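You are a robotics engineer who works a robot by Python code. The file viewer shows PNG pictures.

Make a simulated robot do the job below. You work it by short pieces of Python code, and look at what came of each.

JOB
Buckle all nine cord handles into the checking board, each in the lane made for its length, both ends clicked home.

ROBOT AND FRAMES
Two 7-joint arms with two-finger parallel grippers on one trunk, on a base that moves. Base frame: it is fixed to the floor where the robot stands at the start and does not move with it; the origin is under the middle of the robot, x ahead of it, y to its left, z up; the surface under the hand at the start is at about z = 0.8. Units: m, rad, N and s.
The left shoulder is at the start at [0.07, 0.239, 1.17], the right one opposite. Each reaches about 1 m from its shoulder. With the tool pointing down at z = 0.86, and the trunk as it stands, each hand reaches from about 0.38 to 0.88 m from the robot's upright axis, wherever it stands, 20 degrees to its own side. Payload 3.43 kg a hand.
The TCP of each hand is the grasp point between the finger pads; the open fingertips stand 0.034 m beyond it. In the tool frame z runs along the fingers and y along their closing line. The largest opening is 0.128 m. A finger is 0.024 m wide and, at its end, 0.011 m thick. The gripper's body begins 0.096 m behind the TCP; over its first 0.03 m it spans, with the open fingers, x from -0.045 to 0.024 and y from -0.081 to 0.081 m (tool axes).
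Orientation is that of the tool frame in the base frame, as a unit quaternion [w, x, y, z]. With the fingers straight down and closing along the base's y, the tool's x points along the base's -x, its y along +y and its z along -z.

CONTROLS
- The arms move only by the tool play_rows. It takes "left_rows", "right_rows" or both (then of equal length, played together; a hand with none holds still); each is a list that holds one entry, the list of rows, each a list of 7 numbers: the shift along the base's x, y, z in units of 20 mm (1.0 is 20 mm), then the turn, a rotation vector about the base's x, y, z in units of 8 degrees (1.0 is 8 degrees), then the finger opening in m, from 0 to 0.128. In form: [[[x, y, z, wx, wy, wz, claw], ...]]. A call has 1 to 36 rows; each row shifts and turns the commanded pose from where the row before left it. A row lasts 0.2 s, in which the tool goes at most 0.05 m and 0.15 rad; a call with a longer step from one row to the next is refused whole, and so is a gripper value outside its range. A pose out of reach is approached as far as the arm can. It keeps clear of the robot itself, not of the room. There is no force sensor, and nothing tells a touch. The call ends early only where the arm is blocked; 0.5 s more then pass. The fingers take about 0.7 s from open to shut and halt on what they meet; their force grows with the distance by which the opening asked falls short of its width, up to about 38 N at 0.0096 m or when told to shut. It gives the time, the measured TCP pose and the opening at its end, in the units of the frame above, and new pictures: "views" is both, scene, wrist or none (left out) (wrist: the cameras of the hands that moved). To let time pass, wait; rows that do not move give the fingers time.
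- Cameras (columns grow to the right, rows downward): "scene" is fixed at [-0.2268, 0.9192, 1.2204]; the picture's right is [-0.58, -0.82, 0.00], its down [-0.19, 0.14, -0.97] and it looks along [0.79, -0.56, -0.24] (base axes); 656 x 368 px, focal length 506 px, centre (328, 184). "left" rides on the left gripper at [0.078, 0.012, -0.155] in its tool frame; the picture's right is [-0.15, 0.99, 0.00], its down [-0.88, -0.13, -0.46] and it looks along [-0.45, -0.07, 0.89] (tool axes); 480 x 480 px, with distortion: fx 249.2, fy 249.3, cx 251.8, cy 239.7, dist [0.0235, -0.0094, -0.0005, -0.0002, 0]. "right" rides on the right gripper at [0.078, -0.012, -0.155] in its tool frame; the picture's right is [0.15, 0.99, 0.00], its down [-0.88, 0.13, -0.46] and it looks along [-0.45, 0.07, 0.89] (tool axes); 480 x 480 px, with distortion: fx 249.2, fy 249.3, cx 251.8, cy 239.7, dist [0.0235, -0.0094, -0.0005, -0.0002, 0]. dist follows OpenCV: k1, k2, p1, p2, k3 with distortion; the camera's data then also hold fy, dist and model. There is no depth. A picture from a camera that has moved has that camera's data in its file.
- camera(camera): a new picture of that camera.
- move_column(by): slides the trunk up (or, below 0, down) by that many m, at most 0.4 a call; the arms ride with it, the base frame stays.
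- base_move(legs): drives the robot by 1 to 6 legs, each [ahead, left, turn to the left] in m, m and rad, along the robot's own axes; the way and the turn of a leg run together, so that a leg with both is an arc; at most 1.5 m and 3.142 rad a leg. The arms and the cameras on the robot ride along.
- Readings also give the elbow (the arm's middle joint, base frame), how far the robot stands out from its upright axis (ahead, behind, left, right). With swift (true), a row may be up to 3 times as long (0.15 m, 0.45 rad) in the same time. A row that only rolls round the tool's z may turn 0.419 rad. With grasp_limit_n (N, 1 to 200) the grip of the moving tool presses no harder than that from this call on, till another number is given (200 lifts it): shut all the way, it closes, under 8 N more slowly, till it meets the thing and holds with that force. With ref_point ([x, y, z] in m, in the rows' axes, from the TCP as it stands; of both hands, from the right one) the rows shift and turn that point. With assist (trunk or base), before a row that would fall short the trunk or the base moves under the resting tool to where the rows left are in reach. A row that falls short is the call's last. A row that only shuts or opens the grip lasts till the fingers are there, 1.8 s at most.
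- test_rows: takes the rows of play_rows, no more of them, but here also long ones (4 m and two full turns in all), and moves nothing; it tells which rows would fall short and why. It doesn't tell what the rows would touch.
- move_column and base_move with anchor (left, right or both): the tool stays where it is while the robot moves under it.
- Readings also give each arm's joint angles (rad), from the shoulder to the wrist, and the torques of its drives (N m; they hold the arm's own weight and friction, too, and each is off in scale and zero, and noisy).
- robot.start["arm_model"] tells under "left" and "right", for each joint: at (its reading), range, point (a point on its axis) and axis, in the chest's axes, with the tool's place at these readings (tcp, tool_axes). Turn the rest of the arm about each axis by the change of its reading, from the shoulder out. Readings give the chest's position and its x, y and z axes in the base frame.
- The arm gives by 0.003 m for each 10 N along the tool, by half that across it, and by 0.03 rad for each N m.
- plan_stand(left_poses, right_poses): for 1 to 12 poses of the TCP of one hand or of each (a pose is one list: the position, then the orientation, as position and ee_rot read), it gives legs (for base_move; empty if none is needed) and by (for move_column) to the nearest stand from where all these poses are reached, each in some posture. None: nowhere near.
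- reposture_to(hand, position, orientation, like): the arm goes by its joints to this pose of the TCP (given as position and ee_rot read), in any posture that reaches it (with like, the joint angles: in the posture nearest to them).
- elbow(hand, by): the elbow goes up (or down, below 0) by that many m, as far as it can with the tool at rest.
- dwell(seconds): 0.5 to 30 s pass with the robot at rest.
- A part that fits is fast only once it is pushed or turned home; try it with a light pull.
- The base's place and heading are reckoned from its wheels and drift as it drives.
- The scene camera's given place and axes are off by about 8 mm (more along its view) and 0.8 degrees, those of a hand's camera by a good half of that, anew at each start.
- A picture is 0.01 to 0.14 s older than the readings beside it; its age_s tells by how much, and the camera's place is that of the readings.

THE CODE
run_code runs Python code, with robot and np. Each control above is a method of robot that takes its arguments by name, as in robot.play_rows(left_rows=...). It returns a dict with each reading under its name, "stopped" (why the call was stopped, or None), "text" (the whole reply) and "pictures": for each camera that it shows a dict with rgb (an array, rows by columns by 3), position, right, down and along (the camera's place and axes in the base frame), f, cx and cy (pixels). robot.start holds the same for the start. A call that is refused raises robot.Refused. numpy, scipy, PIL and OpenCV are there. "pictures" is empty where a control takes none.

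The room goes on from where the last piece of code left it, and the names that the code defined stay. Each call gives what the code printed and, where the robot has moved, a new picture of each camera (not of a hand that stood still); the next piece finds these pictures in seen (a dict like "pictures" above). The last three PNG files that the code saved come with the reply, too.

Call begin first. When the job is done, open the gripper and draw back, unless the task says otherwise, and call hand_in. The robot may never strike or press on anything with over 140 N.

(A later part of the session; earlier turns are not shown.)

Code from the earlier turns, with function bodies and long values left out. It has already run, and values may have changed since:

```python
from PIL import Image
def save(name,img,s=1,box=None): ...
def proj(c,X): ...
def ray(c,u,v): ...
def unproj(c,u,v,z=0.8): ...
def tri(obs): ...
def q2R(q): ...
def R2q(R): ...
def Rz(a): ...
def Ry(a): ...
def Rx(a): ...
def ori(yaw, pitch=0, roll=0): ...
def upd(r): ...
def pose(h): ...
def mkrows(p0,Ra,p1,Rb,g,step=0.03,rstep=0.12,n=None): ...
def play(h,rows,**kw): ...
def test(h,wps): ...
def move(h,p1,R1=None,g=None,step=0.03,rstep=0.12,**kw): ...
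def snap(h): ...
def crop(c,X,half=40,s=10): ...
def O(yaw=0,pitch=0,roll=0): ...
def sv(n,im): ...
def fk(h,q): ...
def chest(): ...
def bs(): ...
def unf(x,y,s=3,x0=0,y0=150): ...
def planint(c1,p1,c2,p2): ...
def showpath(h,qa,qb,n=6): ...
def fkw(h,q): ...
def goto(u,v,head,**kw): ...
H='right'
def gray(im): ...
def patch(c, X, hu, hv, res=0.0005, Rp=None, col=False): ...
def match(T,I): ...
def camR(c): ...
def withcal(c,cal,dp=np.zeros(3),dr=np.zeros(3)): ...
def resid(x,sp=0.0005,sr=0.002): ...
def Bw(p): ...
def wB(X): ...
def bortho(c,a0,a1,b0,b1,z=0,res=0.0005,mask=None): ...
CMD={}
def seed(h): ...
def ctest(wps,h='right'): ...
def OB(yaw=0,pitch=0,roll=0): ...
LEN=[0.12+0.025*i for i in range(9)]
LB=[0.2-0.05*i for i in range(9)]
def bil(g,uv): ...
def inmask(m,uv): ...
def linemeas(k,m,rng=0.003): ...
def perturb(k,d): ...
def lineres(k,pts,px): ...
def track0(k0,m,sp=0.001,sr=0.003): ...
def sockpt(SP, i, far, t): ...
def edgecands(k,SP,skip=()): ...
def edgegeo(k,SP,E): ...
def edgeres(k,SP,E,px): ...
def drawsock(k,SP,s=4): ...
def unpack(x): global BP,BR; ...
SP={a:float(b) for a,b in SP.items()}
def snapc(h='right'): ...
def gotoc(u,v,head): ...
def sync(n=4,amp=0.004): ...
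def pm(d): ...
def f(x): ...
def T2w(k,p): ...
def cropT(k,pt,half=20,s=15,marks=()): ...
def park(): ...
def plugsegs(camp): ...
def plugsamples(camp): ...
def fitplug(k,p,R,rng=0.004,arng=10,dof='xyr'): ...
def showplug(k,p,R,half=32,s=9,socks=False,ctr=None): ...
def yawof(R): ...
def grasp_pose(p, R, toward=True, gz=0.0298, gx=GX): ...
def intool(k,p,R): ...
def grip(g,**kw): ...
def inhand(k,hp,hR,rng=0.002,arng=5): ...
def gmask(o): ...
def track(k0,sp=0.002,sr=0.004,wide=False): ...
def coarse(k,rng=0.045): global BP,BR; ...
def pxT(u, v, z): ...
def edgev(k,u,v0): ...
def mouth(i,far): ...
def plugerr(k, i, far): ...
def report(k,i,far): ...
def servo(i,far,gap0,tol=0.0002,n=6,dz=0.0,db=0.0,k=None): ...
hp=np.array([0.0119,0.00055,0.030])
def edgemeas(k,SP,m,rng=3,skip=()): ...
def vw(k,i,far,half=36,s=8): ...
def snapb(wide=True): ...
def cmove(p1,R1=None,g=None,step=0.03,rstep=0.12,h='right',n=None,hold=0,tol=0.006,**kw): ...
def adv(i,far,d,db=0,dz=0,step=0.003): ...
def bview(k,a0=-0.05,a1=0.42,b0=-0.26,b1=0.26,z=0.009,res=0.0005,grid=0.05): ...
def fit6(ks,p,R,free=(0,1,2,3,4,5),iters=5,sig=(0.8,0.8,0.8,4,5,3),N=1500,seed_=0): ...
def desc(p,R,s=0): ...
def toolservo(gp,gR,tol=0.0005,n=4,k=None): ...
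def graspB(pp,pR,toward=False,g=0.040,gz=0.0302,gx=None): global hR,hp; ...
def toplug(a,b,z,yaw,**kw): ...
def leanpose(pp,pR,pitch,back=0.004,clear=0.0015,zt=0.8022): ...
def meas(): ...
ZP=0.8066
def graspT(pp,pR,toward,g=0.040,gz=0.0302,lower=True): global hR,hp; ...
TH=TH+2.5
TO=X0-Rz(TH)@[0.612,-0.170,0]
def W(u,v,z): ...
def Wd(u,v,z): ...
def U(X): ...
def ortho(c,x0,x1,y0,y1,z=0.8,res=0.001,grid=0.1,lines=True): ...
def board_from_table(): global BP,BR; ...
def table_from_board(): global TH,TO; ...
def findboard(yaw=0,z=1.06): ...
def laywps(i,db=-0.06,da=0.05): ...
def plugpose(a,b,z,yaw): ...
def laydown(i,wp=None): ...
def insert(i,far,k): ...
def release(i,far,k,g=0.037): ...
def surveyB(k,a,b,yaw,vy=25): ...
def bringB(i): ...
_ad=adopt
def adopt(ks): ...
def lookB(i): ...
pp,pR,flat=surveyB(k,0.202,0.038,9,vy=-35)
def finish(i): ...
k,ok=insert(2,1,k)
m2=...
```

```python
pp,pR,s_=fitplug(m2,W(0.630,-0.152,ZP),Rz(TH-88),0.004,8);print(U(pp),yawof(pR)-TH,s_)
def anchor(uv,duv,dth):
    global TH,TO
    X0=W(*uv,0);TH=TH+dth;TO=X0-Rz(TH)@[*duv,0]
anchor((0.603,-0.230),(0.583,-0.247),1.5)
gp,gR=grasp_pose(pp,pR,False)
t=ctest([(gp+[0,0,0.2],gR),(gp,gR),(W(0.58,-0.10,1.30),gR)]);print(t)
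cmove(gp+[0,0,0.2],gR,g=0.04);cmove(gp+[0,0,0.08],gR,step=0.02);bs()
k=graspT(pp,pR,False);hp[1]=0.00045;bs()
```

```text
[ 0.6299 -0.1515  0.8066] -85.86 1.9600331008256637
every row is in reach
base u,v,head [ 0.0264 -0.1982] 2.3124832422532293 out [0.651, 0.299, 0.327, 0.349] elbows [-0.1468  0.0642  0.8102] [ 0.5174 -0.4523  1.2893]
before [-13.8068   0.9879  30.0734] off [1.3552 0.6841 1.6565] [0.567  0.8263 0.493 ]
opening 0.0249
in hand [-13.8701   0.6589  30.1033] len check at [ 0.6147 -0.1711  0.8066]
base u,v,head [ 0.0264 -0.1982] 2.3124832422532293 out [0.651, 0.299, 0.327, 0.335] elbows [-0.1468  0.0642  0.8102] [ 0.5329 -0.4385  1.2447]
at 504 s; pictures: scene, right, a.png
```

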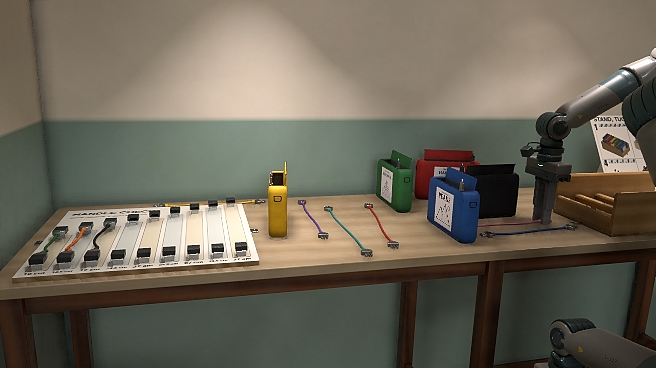

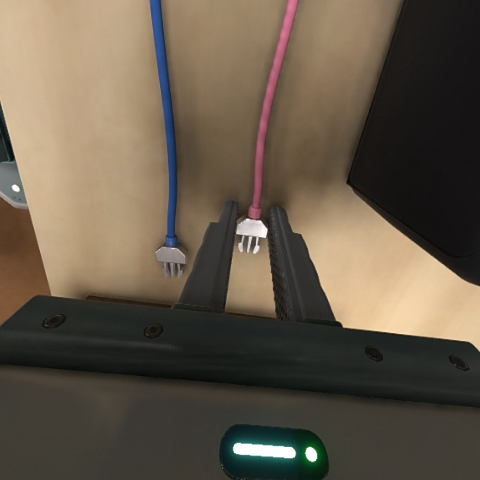

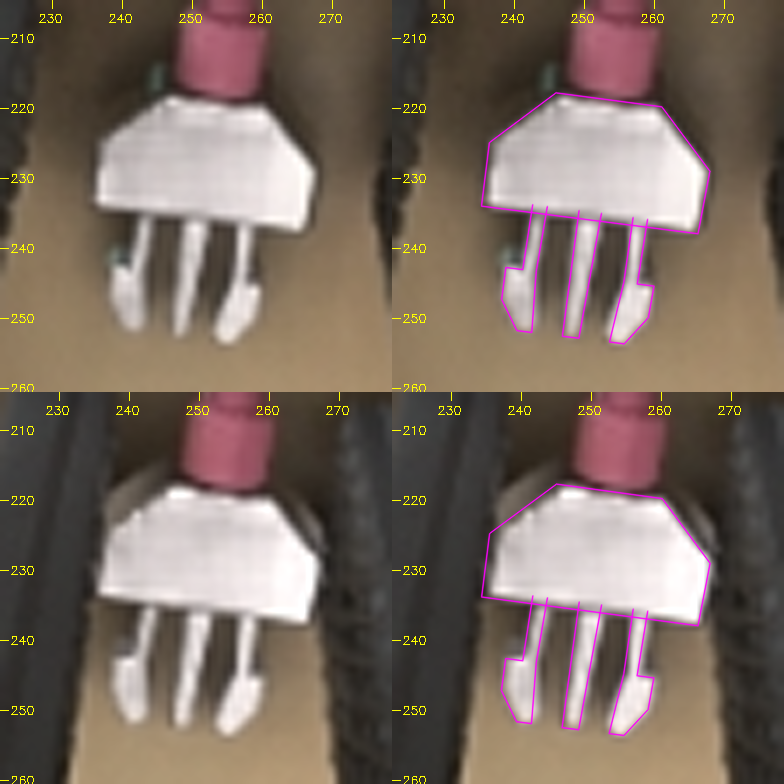

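```python
def DL(k): return max(0.42,wB(k['position'])[2]*1.3)
def linemeas(k,m,rng=0.003):
    pts=np.array([(a,LB[i]+s*0.01945,0) for i in range(9) for s in(-1,1) for a in np.arange(0.012,LEN[i]+0.035,0.007)])
    uv=proj(k,Bw(pts));dist=np.linalg.norm(Bw(pts)-k['position'],axis=1)
    ok=inmask(m,uv)&(dist<DL(k))&((Bw(pts)-k['position'])@k['along']>0.03);pts=pts[ok]
    if len(pts)==0:return np.zeros((0,3)),np.zeros((0,2))
    g=gray(k['rgb']);offs=np.arange(-rng-0.002,rng+0.00201,0.0002)
    prof=0
    for da in np.linspace(-0.003,0.003,7):
        prof=prof+bil(g,proj(k,Bw(pts[:,None,:]+np.stack([offs*0+da,offs,offs*0],-1)[None])))/7
    rid=(prof[:,:-20]+prof[:,20:])/2-prof[:,10:-10];both=np.minimum(prof[:,:-20],prof[:,20:])-prof[:,10:-10]
    j=np.clip(rid.argmax(1),1,rid.shape[1]-2);i=np.arange(len(j))
    sub=(rid[i,j-1]-rid[i,j+1])/(2*(rid[i,j-1]-2*rid[i,j]+rid[i,j+1])-1e-9)
    o=offs[10:-10][j]+np.clip(sub,-1,1)*0.0002
    col=bil(k['rgb'].max(2).astype(np.float32)-k['rgb'].min(2),proj(k,Bw(pts+np.outer(o,[0,1,0])))[None])[0]
    good=(both[i,j]>5)&(np.abs(o)<rng-0.0002)&(col<70)
    pm=pts+np.outer(o,[0,1,0])
    return pts[good],proj(k,Bw(pm))[good]
def edgecands(k,SP,skip=()):
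    cb=wB(k['position']);out=[];lims=[(0,1),(-1,1),(0,1)];dl=DL(k)
    for i in range(9):
      for far in(0,1):
        ctr=sockpt(SP,i,far,[.5,0,.5])
        if np.linalg.norm(ctr-cb)>dl or (Bw(ctr)-k['position'])@k['along']<0.04:continue
        def vis(ax,val):
            t=[.5,0,.5];t[ax]=val;p=sockpt(SP,i,far,t);return (p-ctr)@(cb-p)>0
        for ax in range(2):
            o=[j for j in range(3) if j!=ax]
            for v0 in lims[o[0]]:
                for v1 in lims[o[1]]:
                    if vis(o[0],v0)==vis(o[1],v1):continue
                    if (i,far) in skip and o[0]==0 and v0==0:continue
                    for s in (0.2,0.4,0.6,0.8):
                        t=[0,0,0];t[ax]=lims[ax][0]+s*(lims[ax][1]-lims[ax][0]);t[o[0]]=v0;t[o[1]]=v1
                        out.append([i,far]+t+[ax])
    return np.array(out).reshape(-1,6)
def liftR(L):
    p0=U(CMD[H][0])
    cmove(W(p0[0]-0.01,p0[1],0.92),step=0.015);cmove(W(p0[0]-0.02,p0[1]+0.04,1.0),step=0.015);cmove(W(0.58,p0[1]+0.09,1.09),step=0.015);cmove(W(0.58,-0.10,L+1.095),O(-90),step=0.02,hold=2,tol=0.008)
def toboard(i):
    gotoc(0.06,0.62,5);gotoc(0.135,0.66,18);print(U(CMD[H][0]))
    z=LEN[i]+0.92
    wp=[(W(0.62,0.88,z+0.07),O(-130)),(W(0.66,0.88,z),O(-179))];t=ctest(wp);print(t)
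    cmove(*wp[0],step=0.02,rstep=0.08,tol=0.008);cmove(*wp[1],step=0.02,rstep=0.08,hold=6,tol=0.008);sync(2)
    k=findboard();sv('a',drawsock(k,SP,2)[:680]);return k
liftR(LEN[3]);k=toboard(3)
```

```text
base u,v,head [0.0557 0.6169] 6.151300469629746 out [0.623, 0.299, 0.326, 0.302] elbows [-0.1349  0.8702  0.8085] [0.4678 0.4474 1.4511]
base u,v,head [0.1333 0.6605] 18.240709946890117 out [0.623, 0.299, 0.327, 0.301] elbows [-0.1046  0.8686  0.81  ] [0.5722 0.5812 1.4502]
[0.6396 0.907  1.29  ]
every row is in reach
sync [ 0.3278 -0.3412 -0.3045 -4.6719 -2.6702 -2.3318] tcp-cam [-0.1916 -0.6753  0.8091  0.2533 -1.3917 -1.6528]
coarse (np.float64(-128.31895762635318), array([ 0.0025, -0.011 ,  0.    ]), np.float64(0.0))
lag [1.1 0.6 0.5] [0.4 1.4 7.2] | 495/156 med 0.10/0.13 sd [0.27 0.25 0.1 ]
board [0.5125 0.8829 0.8125] 0.2357468890431491
lag [0. 0. 0.] [0.3 1.5 0. ] | 494/156 med 0.11/0.13 sd [0.27 0.25 0.1 ]
board [0.5125 0.8829 0.8125] 0.2341110359804297
base u,v,head [0.1335 0.6684] 18.656598910909686 out [0.666, 0.299, 0.327, 0.312] elbows [-0.1071  0.8732  0.8112] [0.5641 0.5842 1.4676]
at 534 s; pictures: scene, right, left, a.png
```

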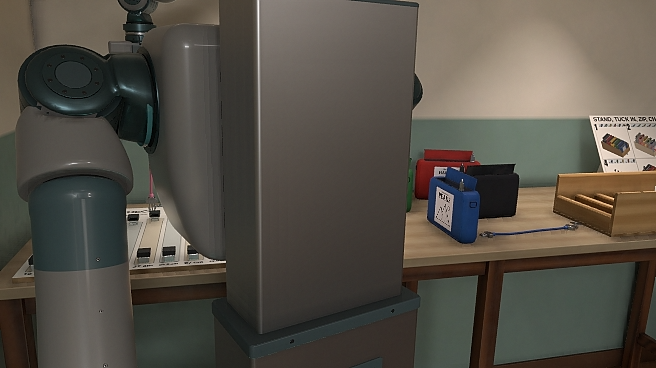

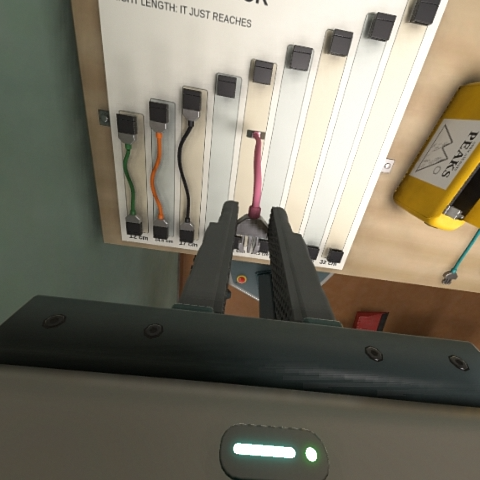

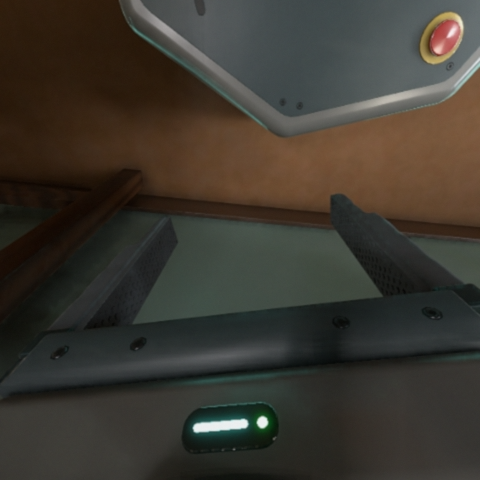

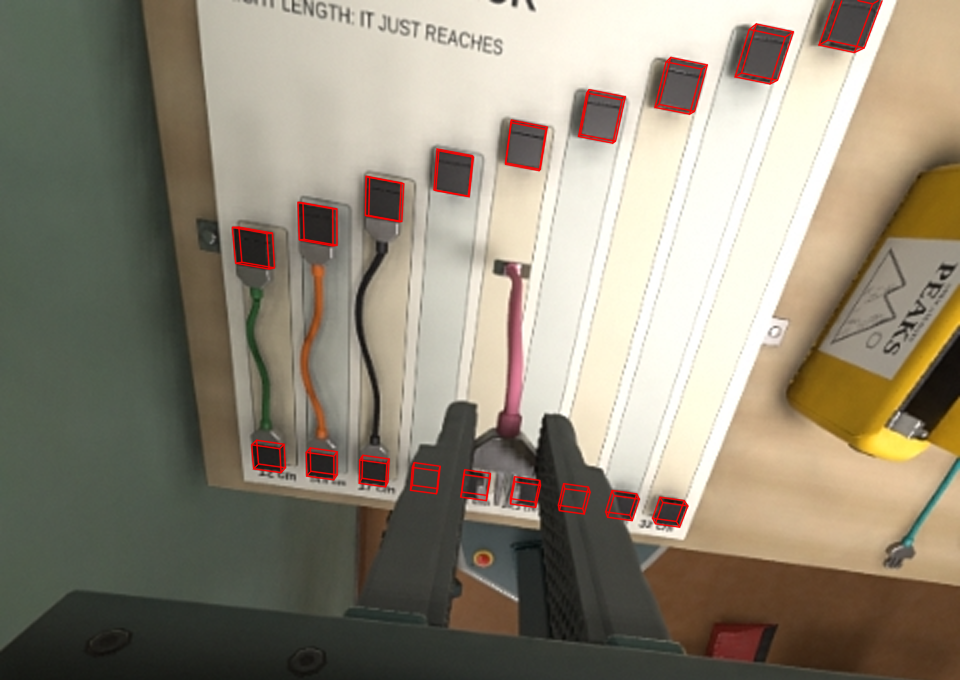

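```python
def unwind():
    p=wB(CMD[H][0]);cmove(Bw([0.14,p[1]-0.05,0.15]),OB(-110),g=0.08,tol=0.008)
k=laydown(3)
if k is not None:
    k,ok=insert(3,0,k)
    if ok: release(3,0,k);unwind();k=lookB(3)
```

```text
every row is in reach
gap 19.82 tip db -1.42 dz 1.53  rot [ 0.18 -0.22  0.2 ] | lag [-1.3 -1.2  1.6] [ 3.1 -3.9  3.4] | 266/77 med 0.09/0.13 sd [0.1  0.04 0.03]
gap 19.75 tip db -0.29 dz -0.66  rot [ 0.11  0.2  -0.14] | lag [-1.4 -1.7  0.8] [ 5.  -0.4  1. ] | 266/74 med 0.09/0.12 sd [0.1  0.04 0.03]
gap 20.25 tip db 0.90 dz 0.31  rot [ 0.09  0.18 -0.13] | lag [-1.1 -0.9  1. ] [ 6.6  2.8 -1.3] | 265/72 med 0.09/0.12 sd [0.1  0.04 0.04]
gap 20.59 tip db 0.00 dz -0.80  rot [-0.15 -0.23  0.23] | lag [-0.7 -0.9  0.3] [ 4.  -1.2  2.7] | 268/74 med 0.09/0.14 sd [0.1  0.04 0.03]
[1.922, -0.164, -2.162, 1.719, -1.251, 0.913, 1.974]
gap 15.25 tip db 0.07 dz -0.78  rot [-0.14 -0.18  0.33] | lag [-1.  -0.7  0.3] [ 4.2 -0.4  4.6] | 261/73 med 0.09/0.13 sd [0.1  0.04 0.03]
   torq [24.59, 2.15, 7.74, -4.51, 0.01, 0.04, 0.01] 0.0249
gap 12.45 tip db 0.45 dz -0.47  rot [-0.16 -0.46  0.33] | lag [ 1.1 -0.4  0.7] [ 3.9 -5.2  4.5] | 256/73 med 0.09/0.12 sd [0.09 0.04 0.04]
   torq [24.04, 1.73, 9.02, -2.26, 0.74, -0.5, 0.0] 0.0249
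gap 7.07 tip db 0.12 dz -0.44  rot [-0.15 -0.57  0.25] | lag [ 2.6 -0.7  0.8] [ 4.  -7.2  3.1] | 251/70 med 0.10/0.09 sd [0.09 0.04 0.04]
   torq [23.26, -0.01, 10.04, -0.54, 1.12, -0.87, 0.01] 0.0249
gap 5.40 tip db 0.14 dz -0.46  rot [-0.12 -1.05  0.08] | lag [ 5.7 -0.8  1.1] [  4.6 -15.5   0.2] | 248/71 med 0.09/0.12 sd [0.09 0.04 0.04]
   torq [19.69, -2.79, 10.96, 2.46, 2.35, -1.59, 0.12] 0.0249
gap 1.16 tip db 0.11 dz -0.46  rot [-0.19 -1.12  0.18] | lag [ 5.4 -0.8  1.1] [  3.3 -16.7   1.9] | 246/69 med 0.09/0.10 sd [0.08 0.04 0.04]
   torq [19.67, -1.32, 11.11, 0.11, 2.16, -1.42, 0.03] 0.0249
gap 0.76 tip db 0.12 dz -0.50  rot [-0.17 -1.47  0.17] | lag [ 7.8 -0.8  1.2] [  3.7 -22.8   1.8] | 245/70 med 0.08/0.13 sd [0.09 0.04 0.04]
   torq [18.68, -3.81, 12.81, 3.27, 3.16, -2.24, 0.08] 0.0249
gap 0.77 tip db 0.09 dz -0.28  rot [-0.17  0.31  0.44] | lag [-5.2 -0.6  0.5] [3.6 8.2 6.3] | 238/72 med 0.09/0.11 sd [0.09 0.04 0.04]
   torq [27.85, 7.6, 6.84, -6.31, -1.6, 0.84, -0.07] 0.0249
pull test True gap change 0.0187129436717094 lag -4.54691180932747
lag [-1.7 -0.7 -0.1] [-0.4  4.  -0.3] | 434/84 med 0.07/0.16 sd [0.13 0.06 0.06]
at 566 s; pictures: scene, right, a.png, b.png
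```

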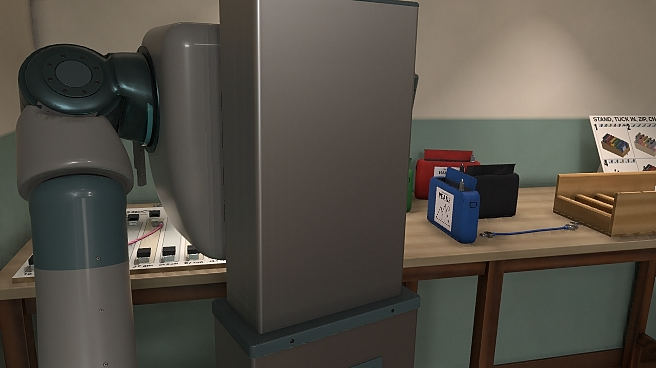

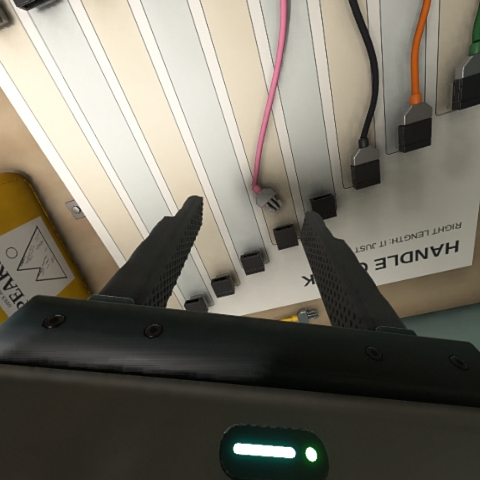

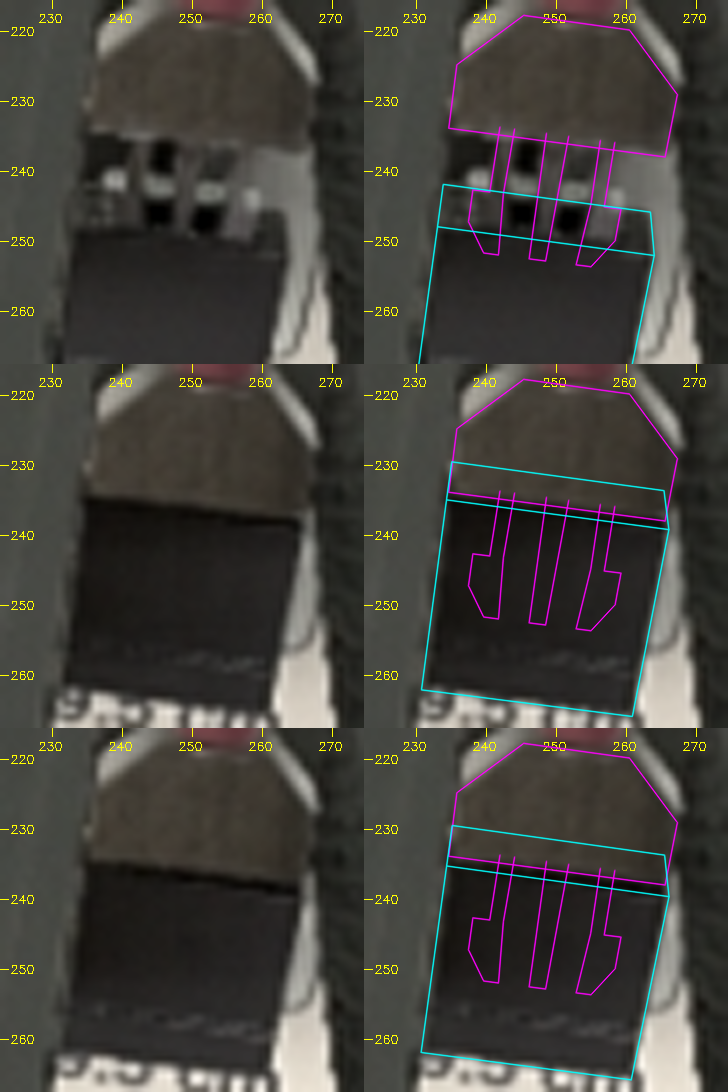

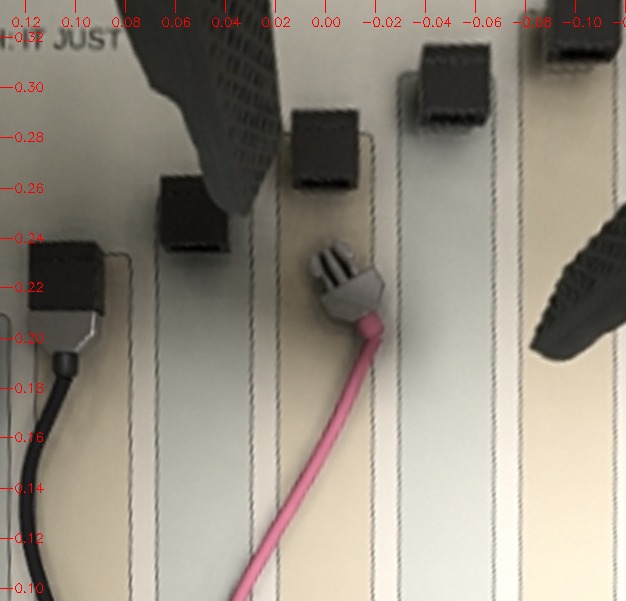

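```python
pp,pR,flat=surveyB(k,0.222,-0.008,30,vy=-30)
if flat:
    k=graspB(pp,pR);hp[1]=0.00045;k=bringB(3)
```

```text
board [0.5127 0.894  0.8126] 0.6678873561944485
plug [222.   -8.8   4.6] yaw 32.0 pitch(nose down) 0.0 roll 0.0 score 1.46
plug [222.   -8.4   5.2] yaw 30.4 pitch(nose down) 0.2 roll -0.2 score 1.37
board [0.5119 0.8969 0.8107] 0.3656900083122139
plug [222.5  -8.7   4.6] yaw 32.4 pitch(nose down) 0.0 roll 0.0 score 1.36
tool err [ 0.37  0.33 -0.08] [-0.17  0.24  0.79] lag [-1.2 -1.1 -1.1] [-3.  -4.5 -2.8] | 287/52 med 0.12/0.07 sd [0.12 0.03 0.05]
tool err [-0.09 -0.34 -0.05] [-0.13  0.11 -0.22] lag [-0.4 -0.2 -1.7] [-4.8 -4.8 -0.3] | 284/50 med 0.12/0.08 sd [0.12 0.03 0.05]
opening 0.0247
plug [222.5  -8.5   4.6] yaw 31.4 pitch(nose down) 0.0 roll 0.0 score 1.37
in hand [-13.3879   0.3452  30.2545] [0.09   0.0672 1.2215] 0.0247
every row is in reach
gap 23.40 tip db 0.21 dz -1.22  rot [-0.3  -0.11 -0.04] | lag [-0.5  0.4 -1.3] [-5.2 -1.8 -0.8] | 303/35 med 0.08/0.08 sd [0.1  0.04 0.04]
gap 19.28 tip db 0.15 dz -0.31  rot [-0.36 -0.04  0.01] | lag [ 0.2  0.7 -1.7] [-11.5  -2.6  -0.5] | 296/36 med 0.09/0.07 sd [0.09 0.04 0.04]
gap 20.16 tip db -0.51 dz -0.61  rot [0.19 0.34 0.04] | lag [ 0.3  0.1 -2.1] [-8.1  3.3  0.1] | 291/36 med 0.10/0.07 sd [0.09 0.04 0.04]
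gap 19.70 tip db 0.57 dz 0.56  rot [-0.   -0.08  0.04] | lag [ 0.6  0.7 -1.5] [-8.2  1.9  0.8] | 294/35 med 0.09/0.07 sd [0.09 0.04 0.04]
[1.663, 0.016, -1.92, 1.302, -1.388, 1.262, -1.588]
at 583 s; pictures: scene, right, c.png, a.png, b.png
```

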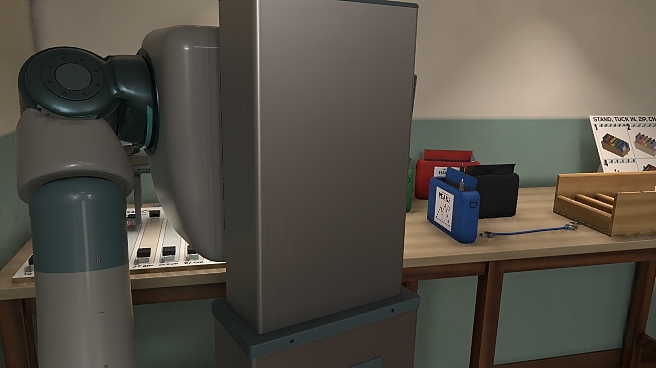

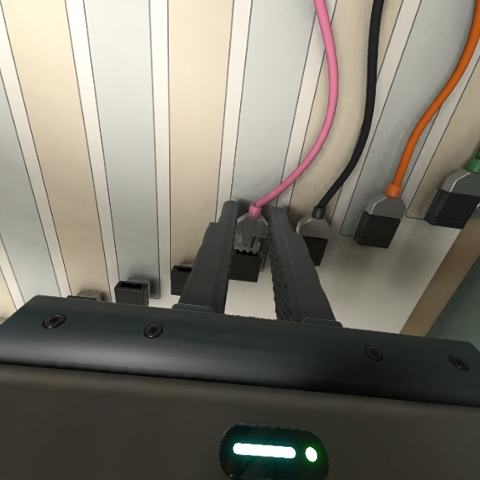

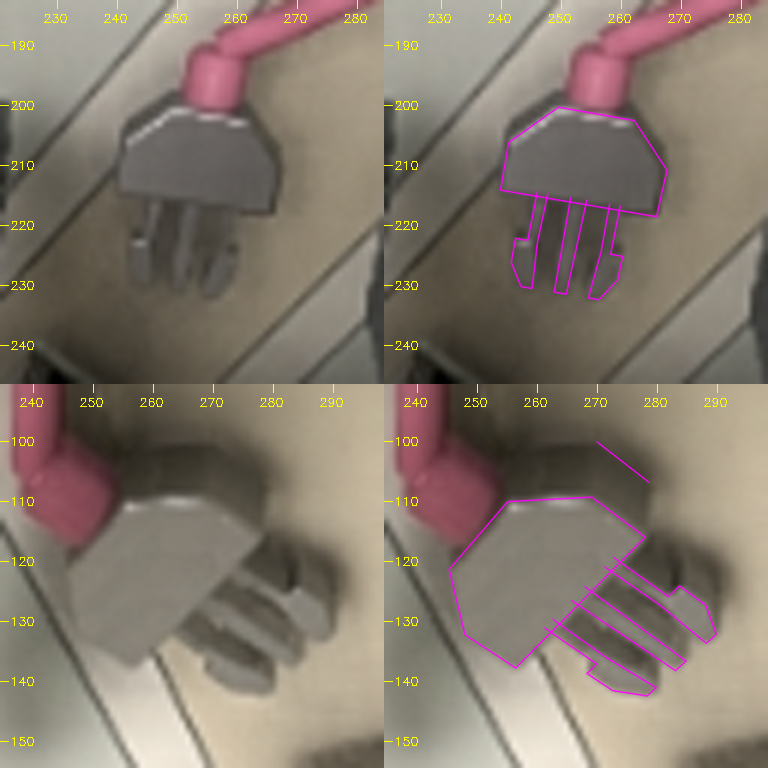

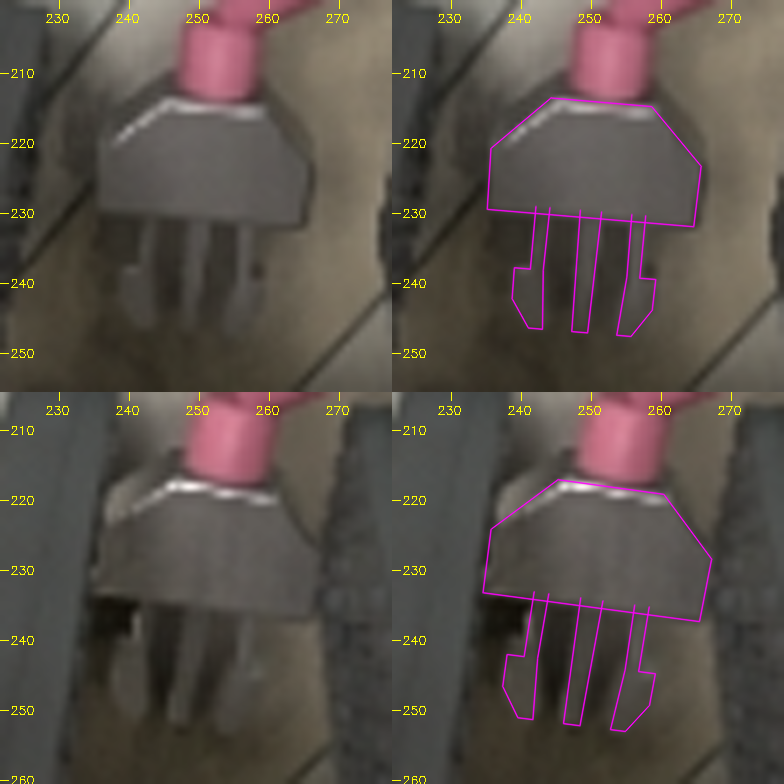

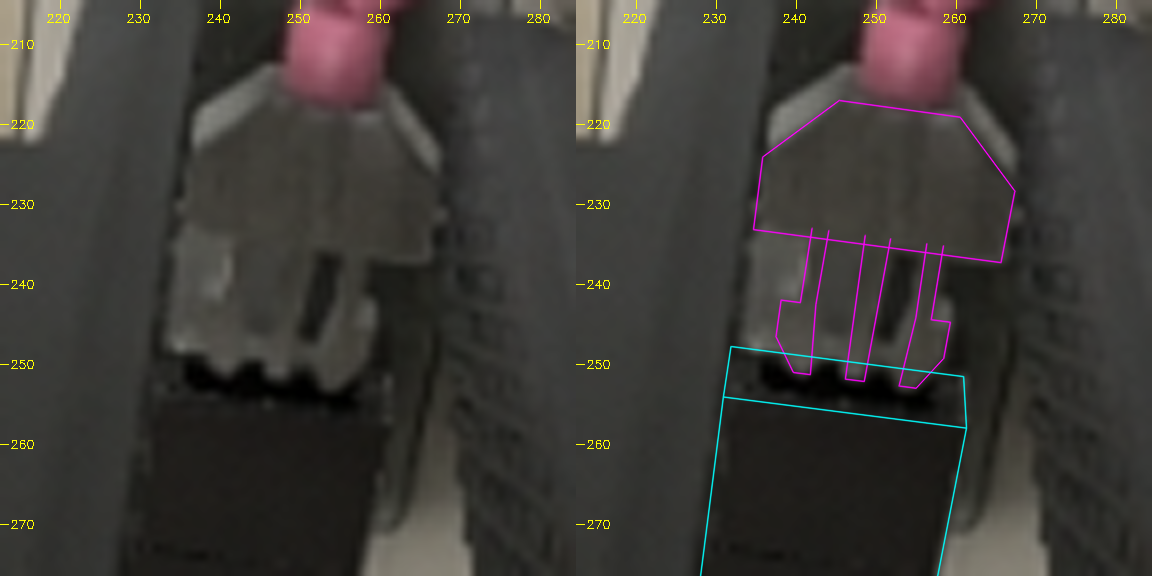

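```python
k,ok=insert(3,1,k)
if ok:
    release(3,1,k);finish(3)
    cmove(W(0.62,0.85,1.16),O(0),tol=0.008)
    gotoc(0.07,0.60,5);gotoc(0.07,-0.22,5);print(U(CMD[H][0]))
    cmove(W(0.58,-0.10,1.12),O(0),hold=2,tol=0.008);sync(2);m2=snapc();bs()
    sv('c',ortho(m2,0.4,0.8,-0.35,0.2,ZP+0.003,0.0005,0.05,False))
```

```text
gap 15.21 tip db 0.39 dz 0.38  rot [ 0.   -0.1   0.04] | lag [ 0.   0.6 -1.6] [-8.1  1.6  0.7] | 292/38 med 0.09/0.08 sd [0.09 0.04 0.04]
   torq [30.34, -0.03, 9.97, -3.2, -0.06, -0.08, -0.06] 0.0247
gap 12.60 tip db 0.67 dz -0.04  rot [-0.03  0.17  0.1 ] | lag [-2.2  0.8 -1.9] [-8.6  6.3  1.7] | 287/38 med 0.09/0.06 sd [0.09 0.04 0.05]
   torq [31.66, 1.88, 9.23, -5.04, -0.91, -0.14, -0.04] 0.0247
gap 6.96 tip db 0.56 dz -0.10  rot [-0.05  0.34  0.1 ] | lag [-3.5  0.7 -1.9] [-9.   9.3  1.8] | 277/41 med 0.09/0.05 sd [0.08 0.04 0.05]
   torq [32.34, 1.26, 8.8, -6.59, -1.58, -0.26, -0.01] 0.0247
gap 5.31 tip db 0.62 dz -0.15  rot [-0.19  0.86  0.04] | lag [-6.6  0.9 -1.7] [-11.5  18.3   0.7] | 276/42 med 0.10/0.08 sd [0.09 0.04 0.05]
   torq [34.44, 4.01, 8.41, -8.26, -3.33, -1.0, -0.1] 0.0247
gap 0.94 tip db 0.60 dz -0.30  rot [-0.28  0.91  0.09] | lag [-6.2  0.9 -1.8] [-13.1  19.2   1.6] | 278/46 med 0.09/0.07 sd [0.08 0.04 0.05]
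   torq [35.08, 4.14, 8.1, -8.73, -3.33, -1.49, -0.02] 0.0247
gap 0.34 tip db 0.46 dz -0.44  rot [-0.3   1.25  0.18] | lag [-8.4  0.7 -1.8] [-13.4  25.1   3.3] | 274/49 med 0.08/0.07 sd [0.08 0.04 0.05]
   torq [36.75, 7.0, 7.56, -10.43, -4.77, -1.59, -0.06] 0.0247
gap 0.35 tip db 0.39 dz -0.21  rot [ 0.09 -0.71 -0.07] | lag [ 5.   0.6 -2.6] [-6.6 -9.  -1.2] | 264/48 med 0.09/0.08 sd [0.08 0.04 0.05]
   torq [29.0, -4.38, 10.67, 0.81, 2.73, 0.22, 0.19] 0.0247
pull test True gap change 0.01010662894504466 lag -4.453811746628865
board [0.5116 0.8943 0.8122] 0.4490169987088315
base u,v,head [0.0695 0.5978] 5.163890608574176 out [0.567, 0.299, 0.327, 0.371] elbows [-0.1189  0.8564  0.8089] [0.5314 0.3314 1.3846]
base u,v,head [ 0.0818 -0.2201] 7.169242891532058 out [0.568, 0.299, 0.325, 0.375] elbows [-0.1162  0.0291  0.8098] [ 0.551  -0.4738  1.3841]
[ 0.5934 -0.1366  1.16  ]
sync [ 0.224  -1.973   4.2653 -5.5176  7.4267 -0.9704] tcp-cam [ 0.4516 -1.1392  0.1695  1.1299 -1.0762  1.4354]
base u,v,head [ 0.0816 -0.2168] 7.283834450558222 out [0.563, 0.299, 0.327, 0.338] elbows [-0.1157  0.032   0.8086] [ 0.5632 -0.4385  1.3595]
at 607 s; pictures: scene, right, left, a.png, b.png, c.png
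```

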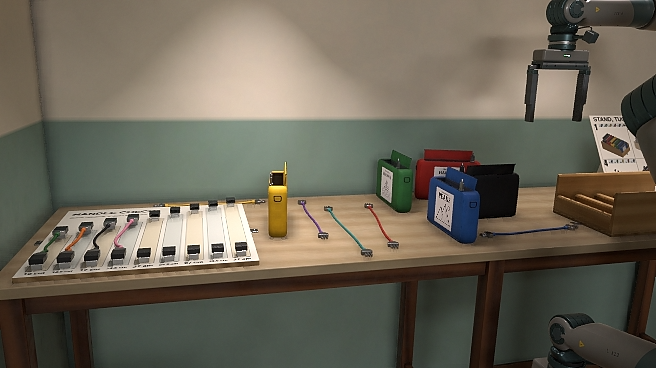

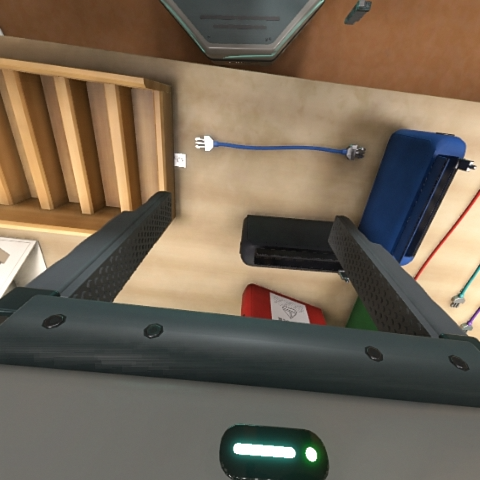

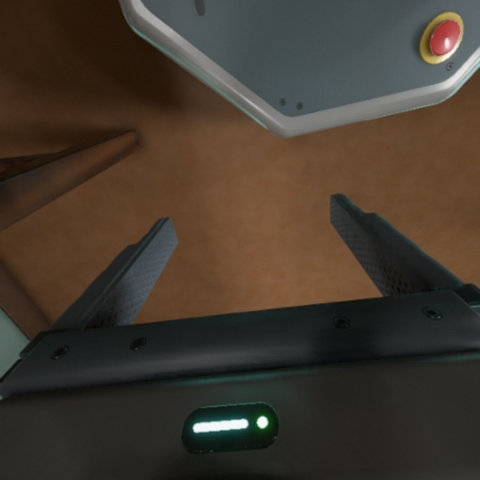

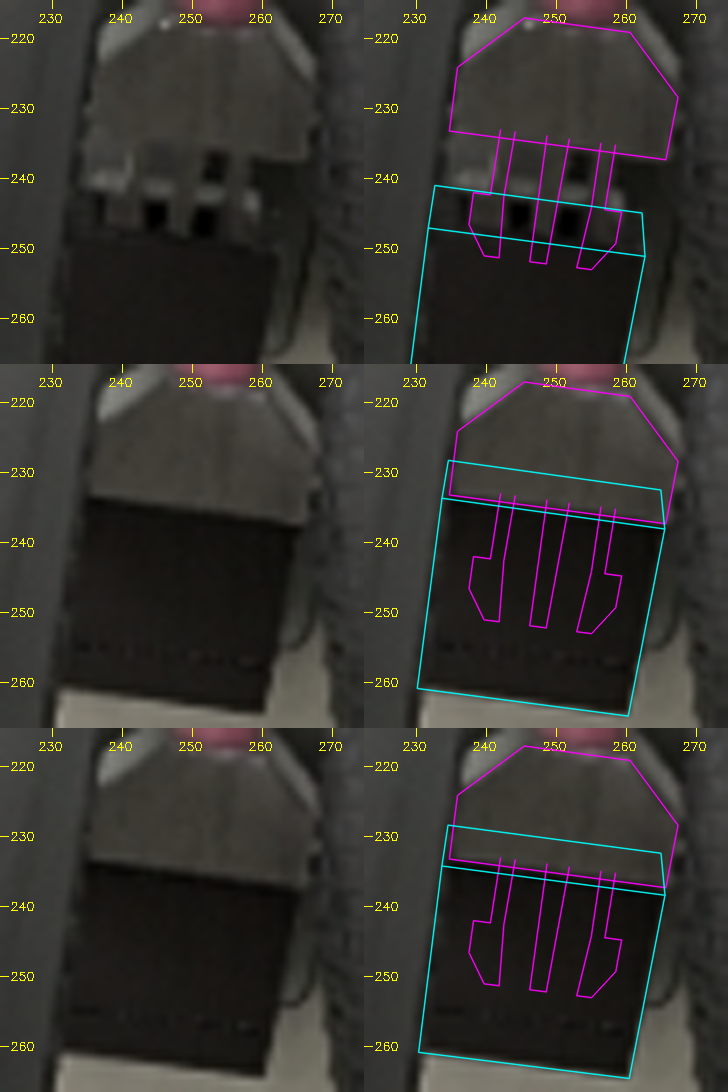

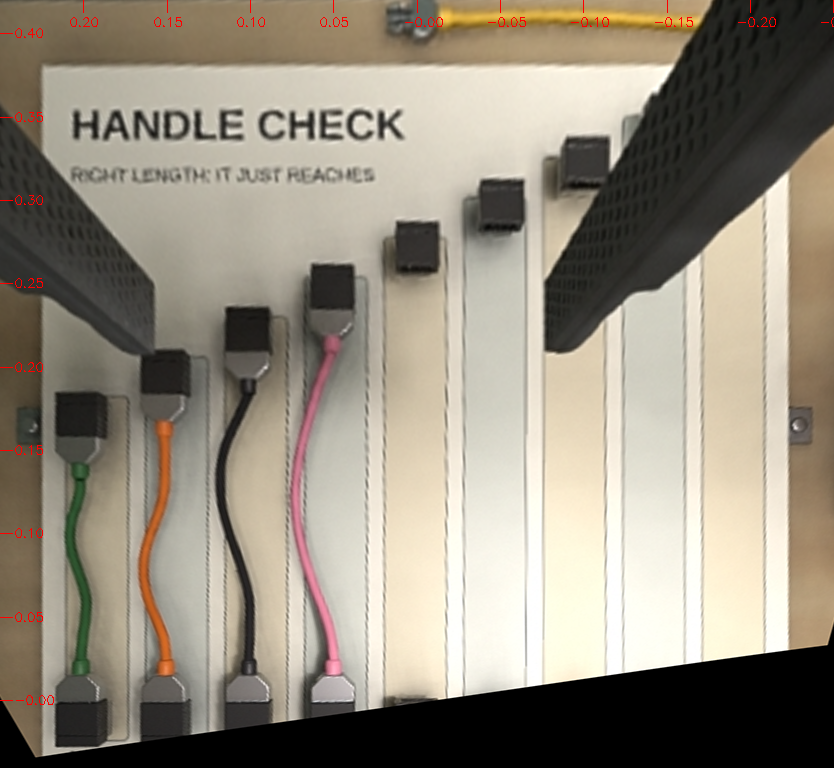

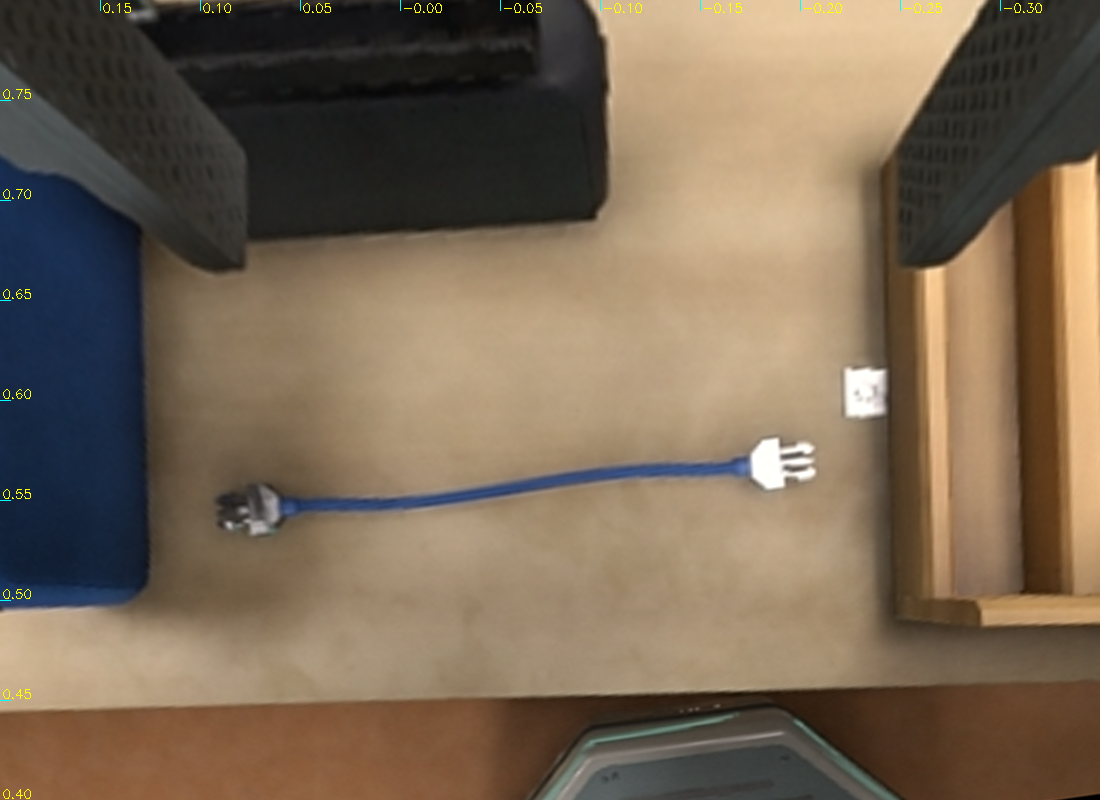

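```python
pp,pR,s_=fitplug(m2,W(0.568,-0.190,ZP),Rz(TH-87),0.004,8);print(U(pp),yawof(pR)-TH,s_)
anchor((0.604,-0.232),(0.583,-0.247),1.5)
gp,gR=grasp_pose(pp,pR,False)
t=ctest([(gp+[0,0,0.2],gR),(gp,gR),(W(0.58,-0.10,1.32),gR)]);print(t)
cmove(gp+[0,0,0.2],gR,g=0.04,tol=0.008);cmove(gp+[0,0,0.08],gR,step=0.02,tol=0.008);bs()
k=graspT(pp,pR,False);hp[1]=0.00045;bs()
im=Image.open('a.png').copy();im.save('c.png')
if 0.024<k['open']<0.0255 and 0.0128<-hp[0]<0.0145:
    liftR(LEN[4]);k=toboard(4)
```

```text
[ 0.5686 -0.1902  0.8066] -84.32000000000001 2.305514090640357
every row is in reach
base u,v,head [ 0.0611 -0.2182] 5.783834450558222 out [0.557, 0.299, 0.326, 0.387] elbows [-0.1295  0.0358  0.8086] [ 0.5509 -0.4842  1.3222]
before [-13.7494  -0.2986  30.2933] off [-0.1288  1.0778 -1.5516] [0.7476 0.9748 0.995 ]
opening 0.0247
in hand [-14.3752   0.3746  30.2476] len check at [ 0.5498 -0.2063  0.8066]
base u,v,head [ 0.0611 -0.2182] 5.783834450558222 out [0.565, 0.299, 0.326, 0.375] elbows [-0.13    0.0351  0.8085] [ 0.5701 -0.4688  1.2706]
base u,v,head [0.0567 0.6208] 4.809806198835824 out [0.597, 0.299, 0.327, 0.304] elbows [-0.1324  0.8756  0.8081] [0.4493 0.4342 1.4711]
base u,v,head [0.1322 0.668 ] 18.33161016392325 out [0.597, 0.299, 0.327, 0.305] elbows [-0.1065  0.8658  0.8083] [0.5579 0.5681 1.4696]
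[0.6138 0.8933 1.315 ]
every row is in reach
sync [ 0.9083 -0.3639 -2.6812 -0.6135 -0.627   1.676 ] tcp-cam [-1.2339 -0.5006 -0.8377 -2.7353  1.8133  3.6293]
coarse (np.float64(-124.77767545162878), array([-0.008 , -0.0035,  0.    ]), np.float64(0.0))
lag [1.5 2.9 0.8] [2.  1.4 6.7] | 461/157 med 0.11/0.11 sd [0.34 0.31 0.11]
board [0.5016 0.8879 0.8122] 0.26540759975920736
lag [0. 0. 0.] [ 1.9  1.5 -0.1] | 461/157 med 0.11/0.12 sd [0.33 0.31 0.11]
board [0.5016 0.8879 0.8122] 0.2688363568944183
base u,v,head [0.1431 0.671 ] 18.71277380702883 out [0.668, 0.299, 0.327, 0.313] elbows [-0.1031  0.8697  0.8088] [0.5689 0.575  1.4718]
at 654 s; pictures: scene, right, left, c.png, a.png
```

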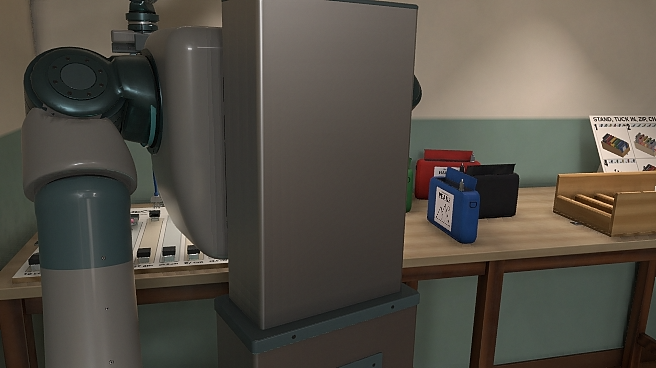

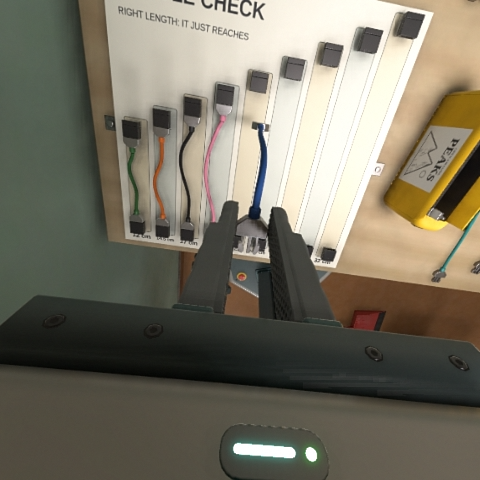

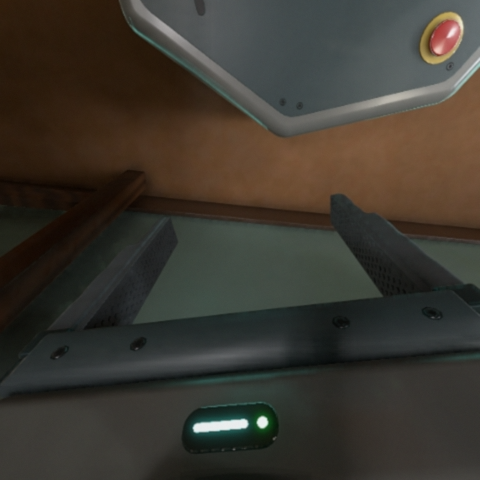

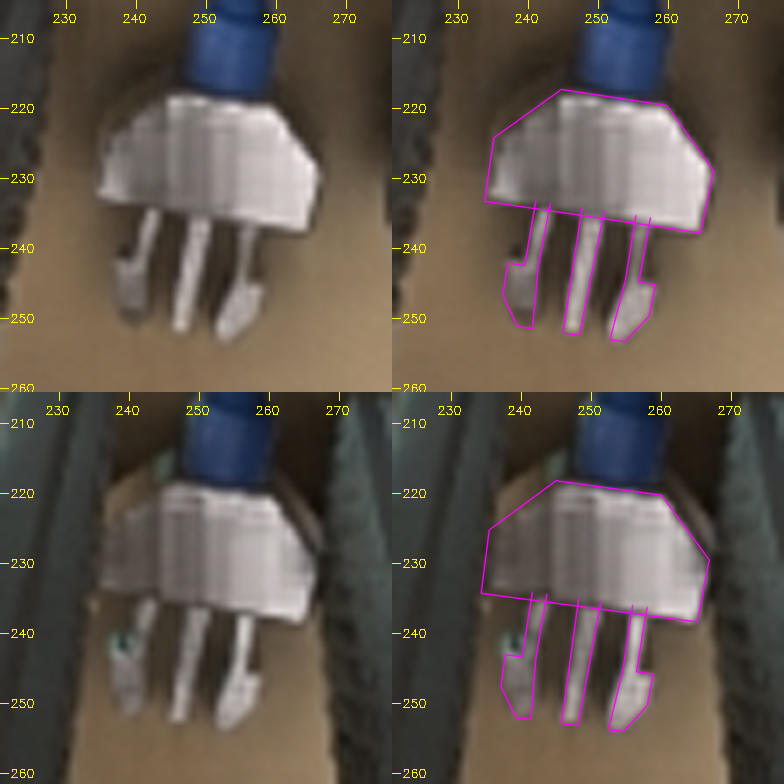

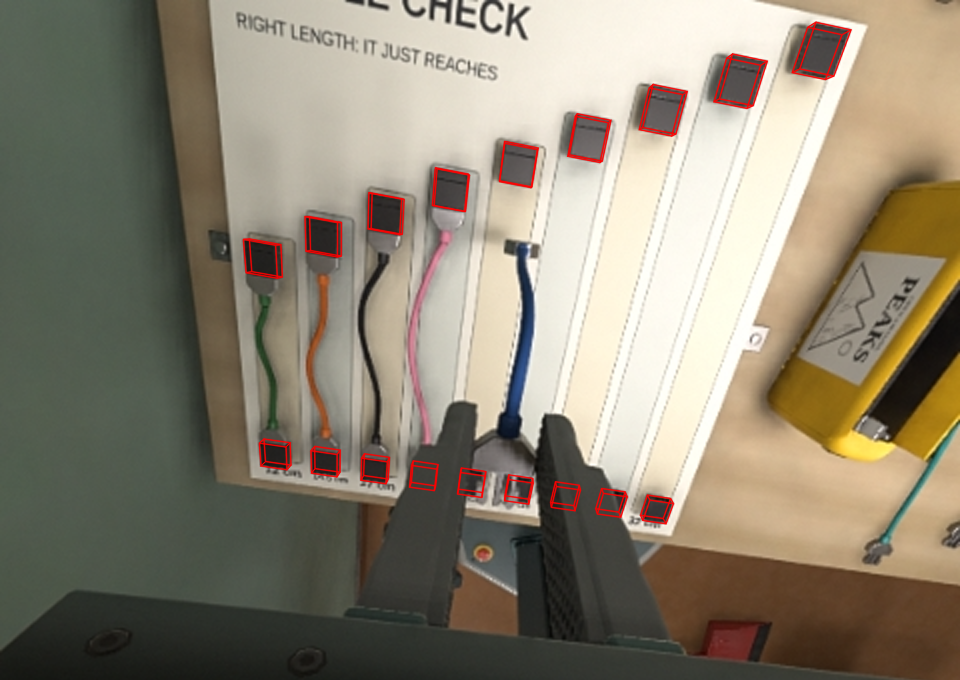

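```python
k=laydown(4)
if k is not None:
    k,ok=insert(4,0,k)
    if ok: release(4,0,k);unwind();k=lookB(4)
```

```text
every row is in reach
gap 19.58 tip db -0.13 dz -0.06  rot [-0.03  0.08 -0.03] | lag [-1.4  0.  -0.2] [-0.6  1.5 -0.6] | 284/80 med 0.10/0.12 sd [0.09 0.03 0.03]
[2.019, -0.133, -2.253, 1.888, -1.253, 0.771, 2.04]
gap 14.77 tip db -0.96 dz -0.30  rot [-0.02  0.05 -0.02] | lag [-1.2 -0.8 -0.4] [-0.4  0.9 -0.4] | 272/80 med 0.09/0.09 sd [0.08 0.03 0.03]
   torq [24.36, 4.88, 7.88, -2.9, 0.1, -0.13, 0.01] 0.0247
gap 11.97 tip db -0.60 dz -0.08  rot [ 0.1  -0.31 -0.23] | lag [ 0.8 -0.6  0. ] [ 1.8 -5.5 -4.1] | 274/76 med 0.09/0.11 sd [0.09 0.03 0.03]
   torq [23.27, 1.5, 8.9, 0.42, 0.92, -0.57, 0.08] 0.0247
gap 6.62 tip db -0.45 dz -0.06  rot [ 0.13 -0.54 -0.23] | lag [ 2.3 -0.5  0.2] [ 2.3 -9.5 -4. ] | 255/73 med 0.09/0.11 sd [0.09 0.04 0.03]
   torq [20.77, -0.25, 10.06, 0.82, 1.55, -1.27, 0.08] 0.0247
gap 5.07 tip db -0.38 dz -0.06  rot [ 0.02 -1.05 -0.26] | lag [ 5.5 -0.4  0.4] [  0.4 -18.3  -4.6] | 255/76 med 0.09/0.13 sd [0.09 0.04 0.04]
   torq [19.46, -2.27, 12.97, 3.89, 2.46, -2.41, 0.05] 0.0247
gap 1.24 tip db -0.29 dz -0.04  rot [ 0.02 -1.01 -0.12] | lag [ 5.7 -0.2  0.4] [  0.4 -17.6  -2.1] | 254/75 med 0.09/0.10 sd [0.08 0.03 0.04]
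   torq [18.4, -2.91, 11.16, 3.34, 2.52, -2.66, 0.12] 0.0247
gap 0.81 tip db -0.03 dz -0.14  rot [-0.01 -1.45 -0.22] | lag [8.  0.  0.6] [ -0.1 -25.2  -3.9] | 255/76 med 0.09/0.11 sd [0.09 0.04 0.04]
   torq [16.59, -5.7, 13.41, 5.56, 3.26, -3.5, 0.1] 0.0247
gap 0.89 tip db -0.03 dz 0.09  rot [-0.18  0.52  0.06] | lag [-5.8  0.3 -0.3] [-3.1  9.1  1.1] | 242/77 med 0.09/0.10 sd [0.08 0.04 0.04]
   torq [25.43, 5.24, 6.25, -6.28, -1.37, 0.27, -0.16] 0.0247
pull test True gap change 0.07888184303772518 lag -4.381339952266587
lag [-2.6 -0.3 -1.3] [-8.1  1.3 -1.3] | 380/83 med 0.06/0.11 sd [0.13 0.08 0.06]
at 685 s; pictures: scene, right, a.png, b.png
```

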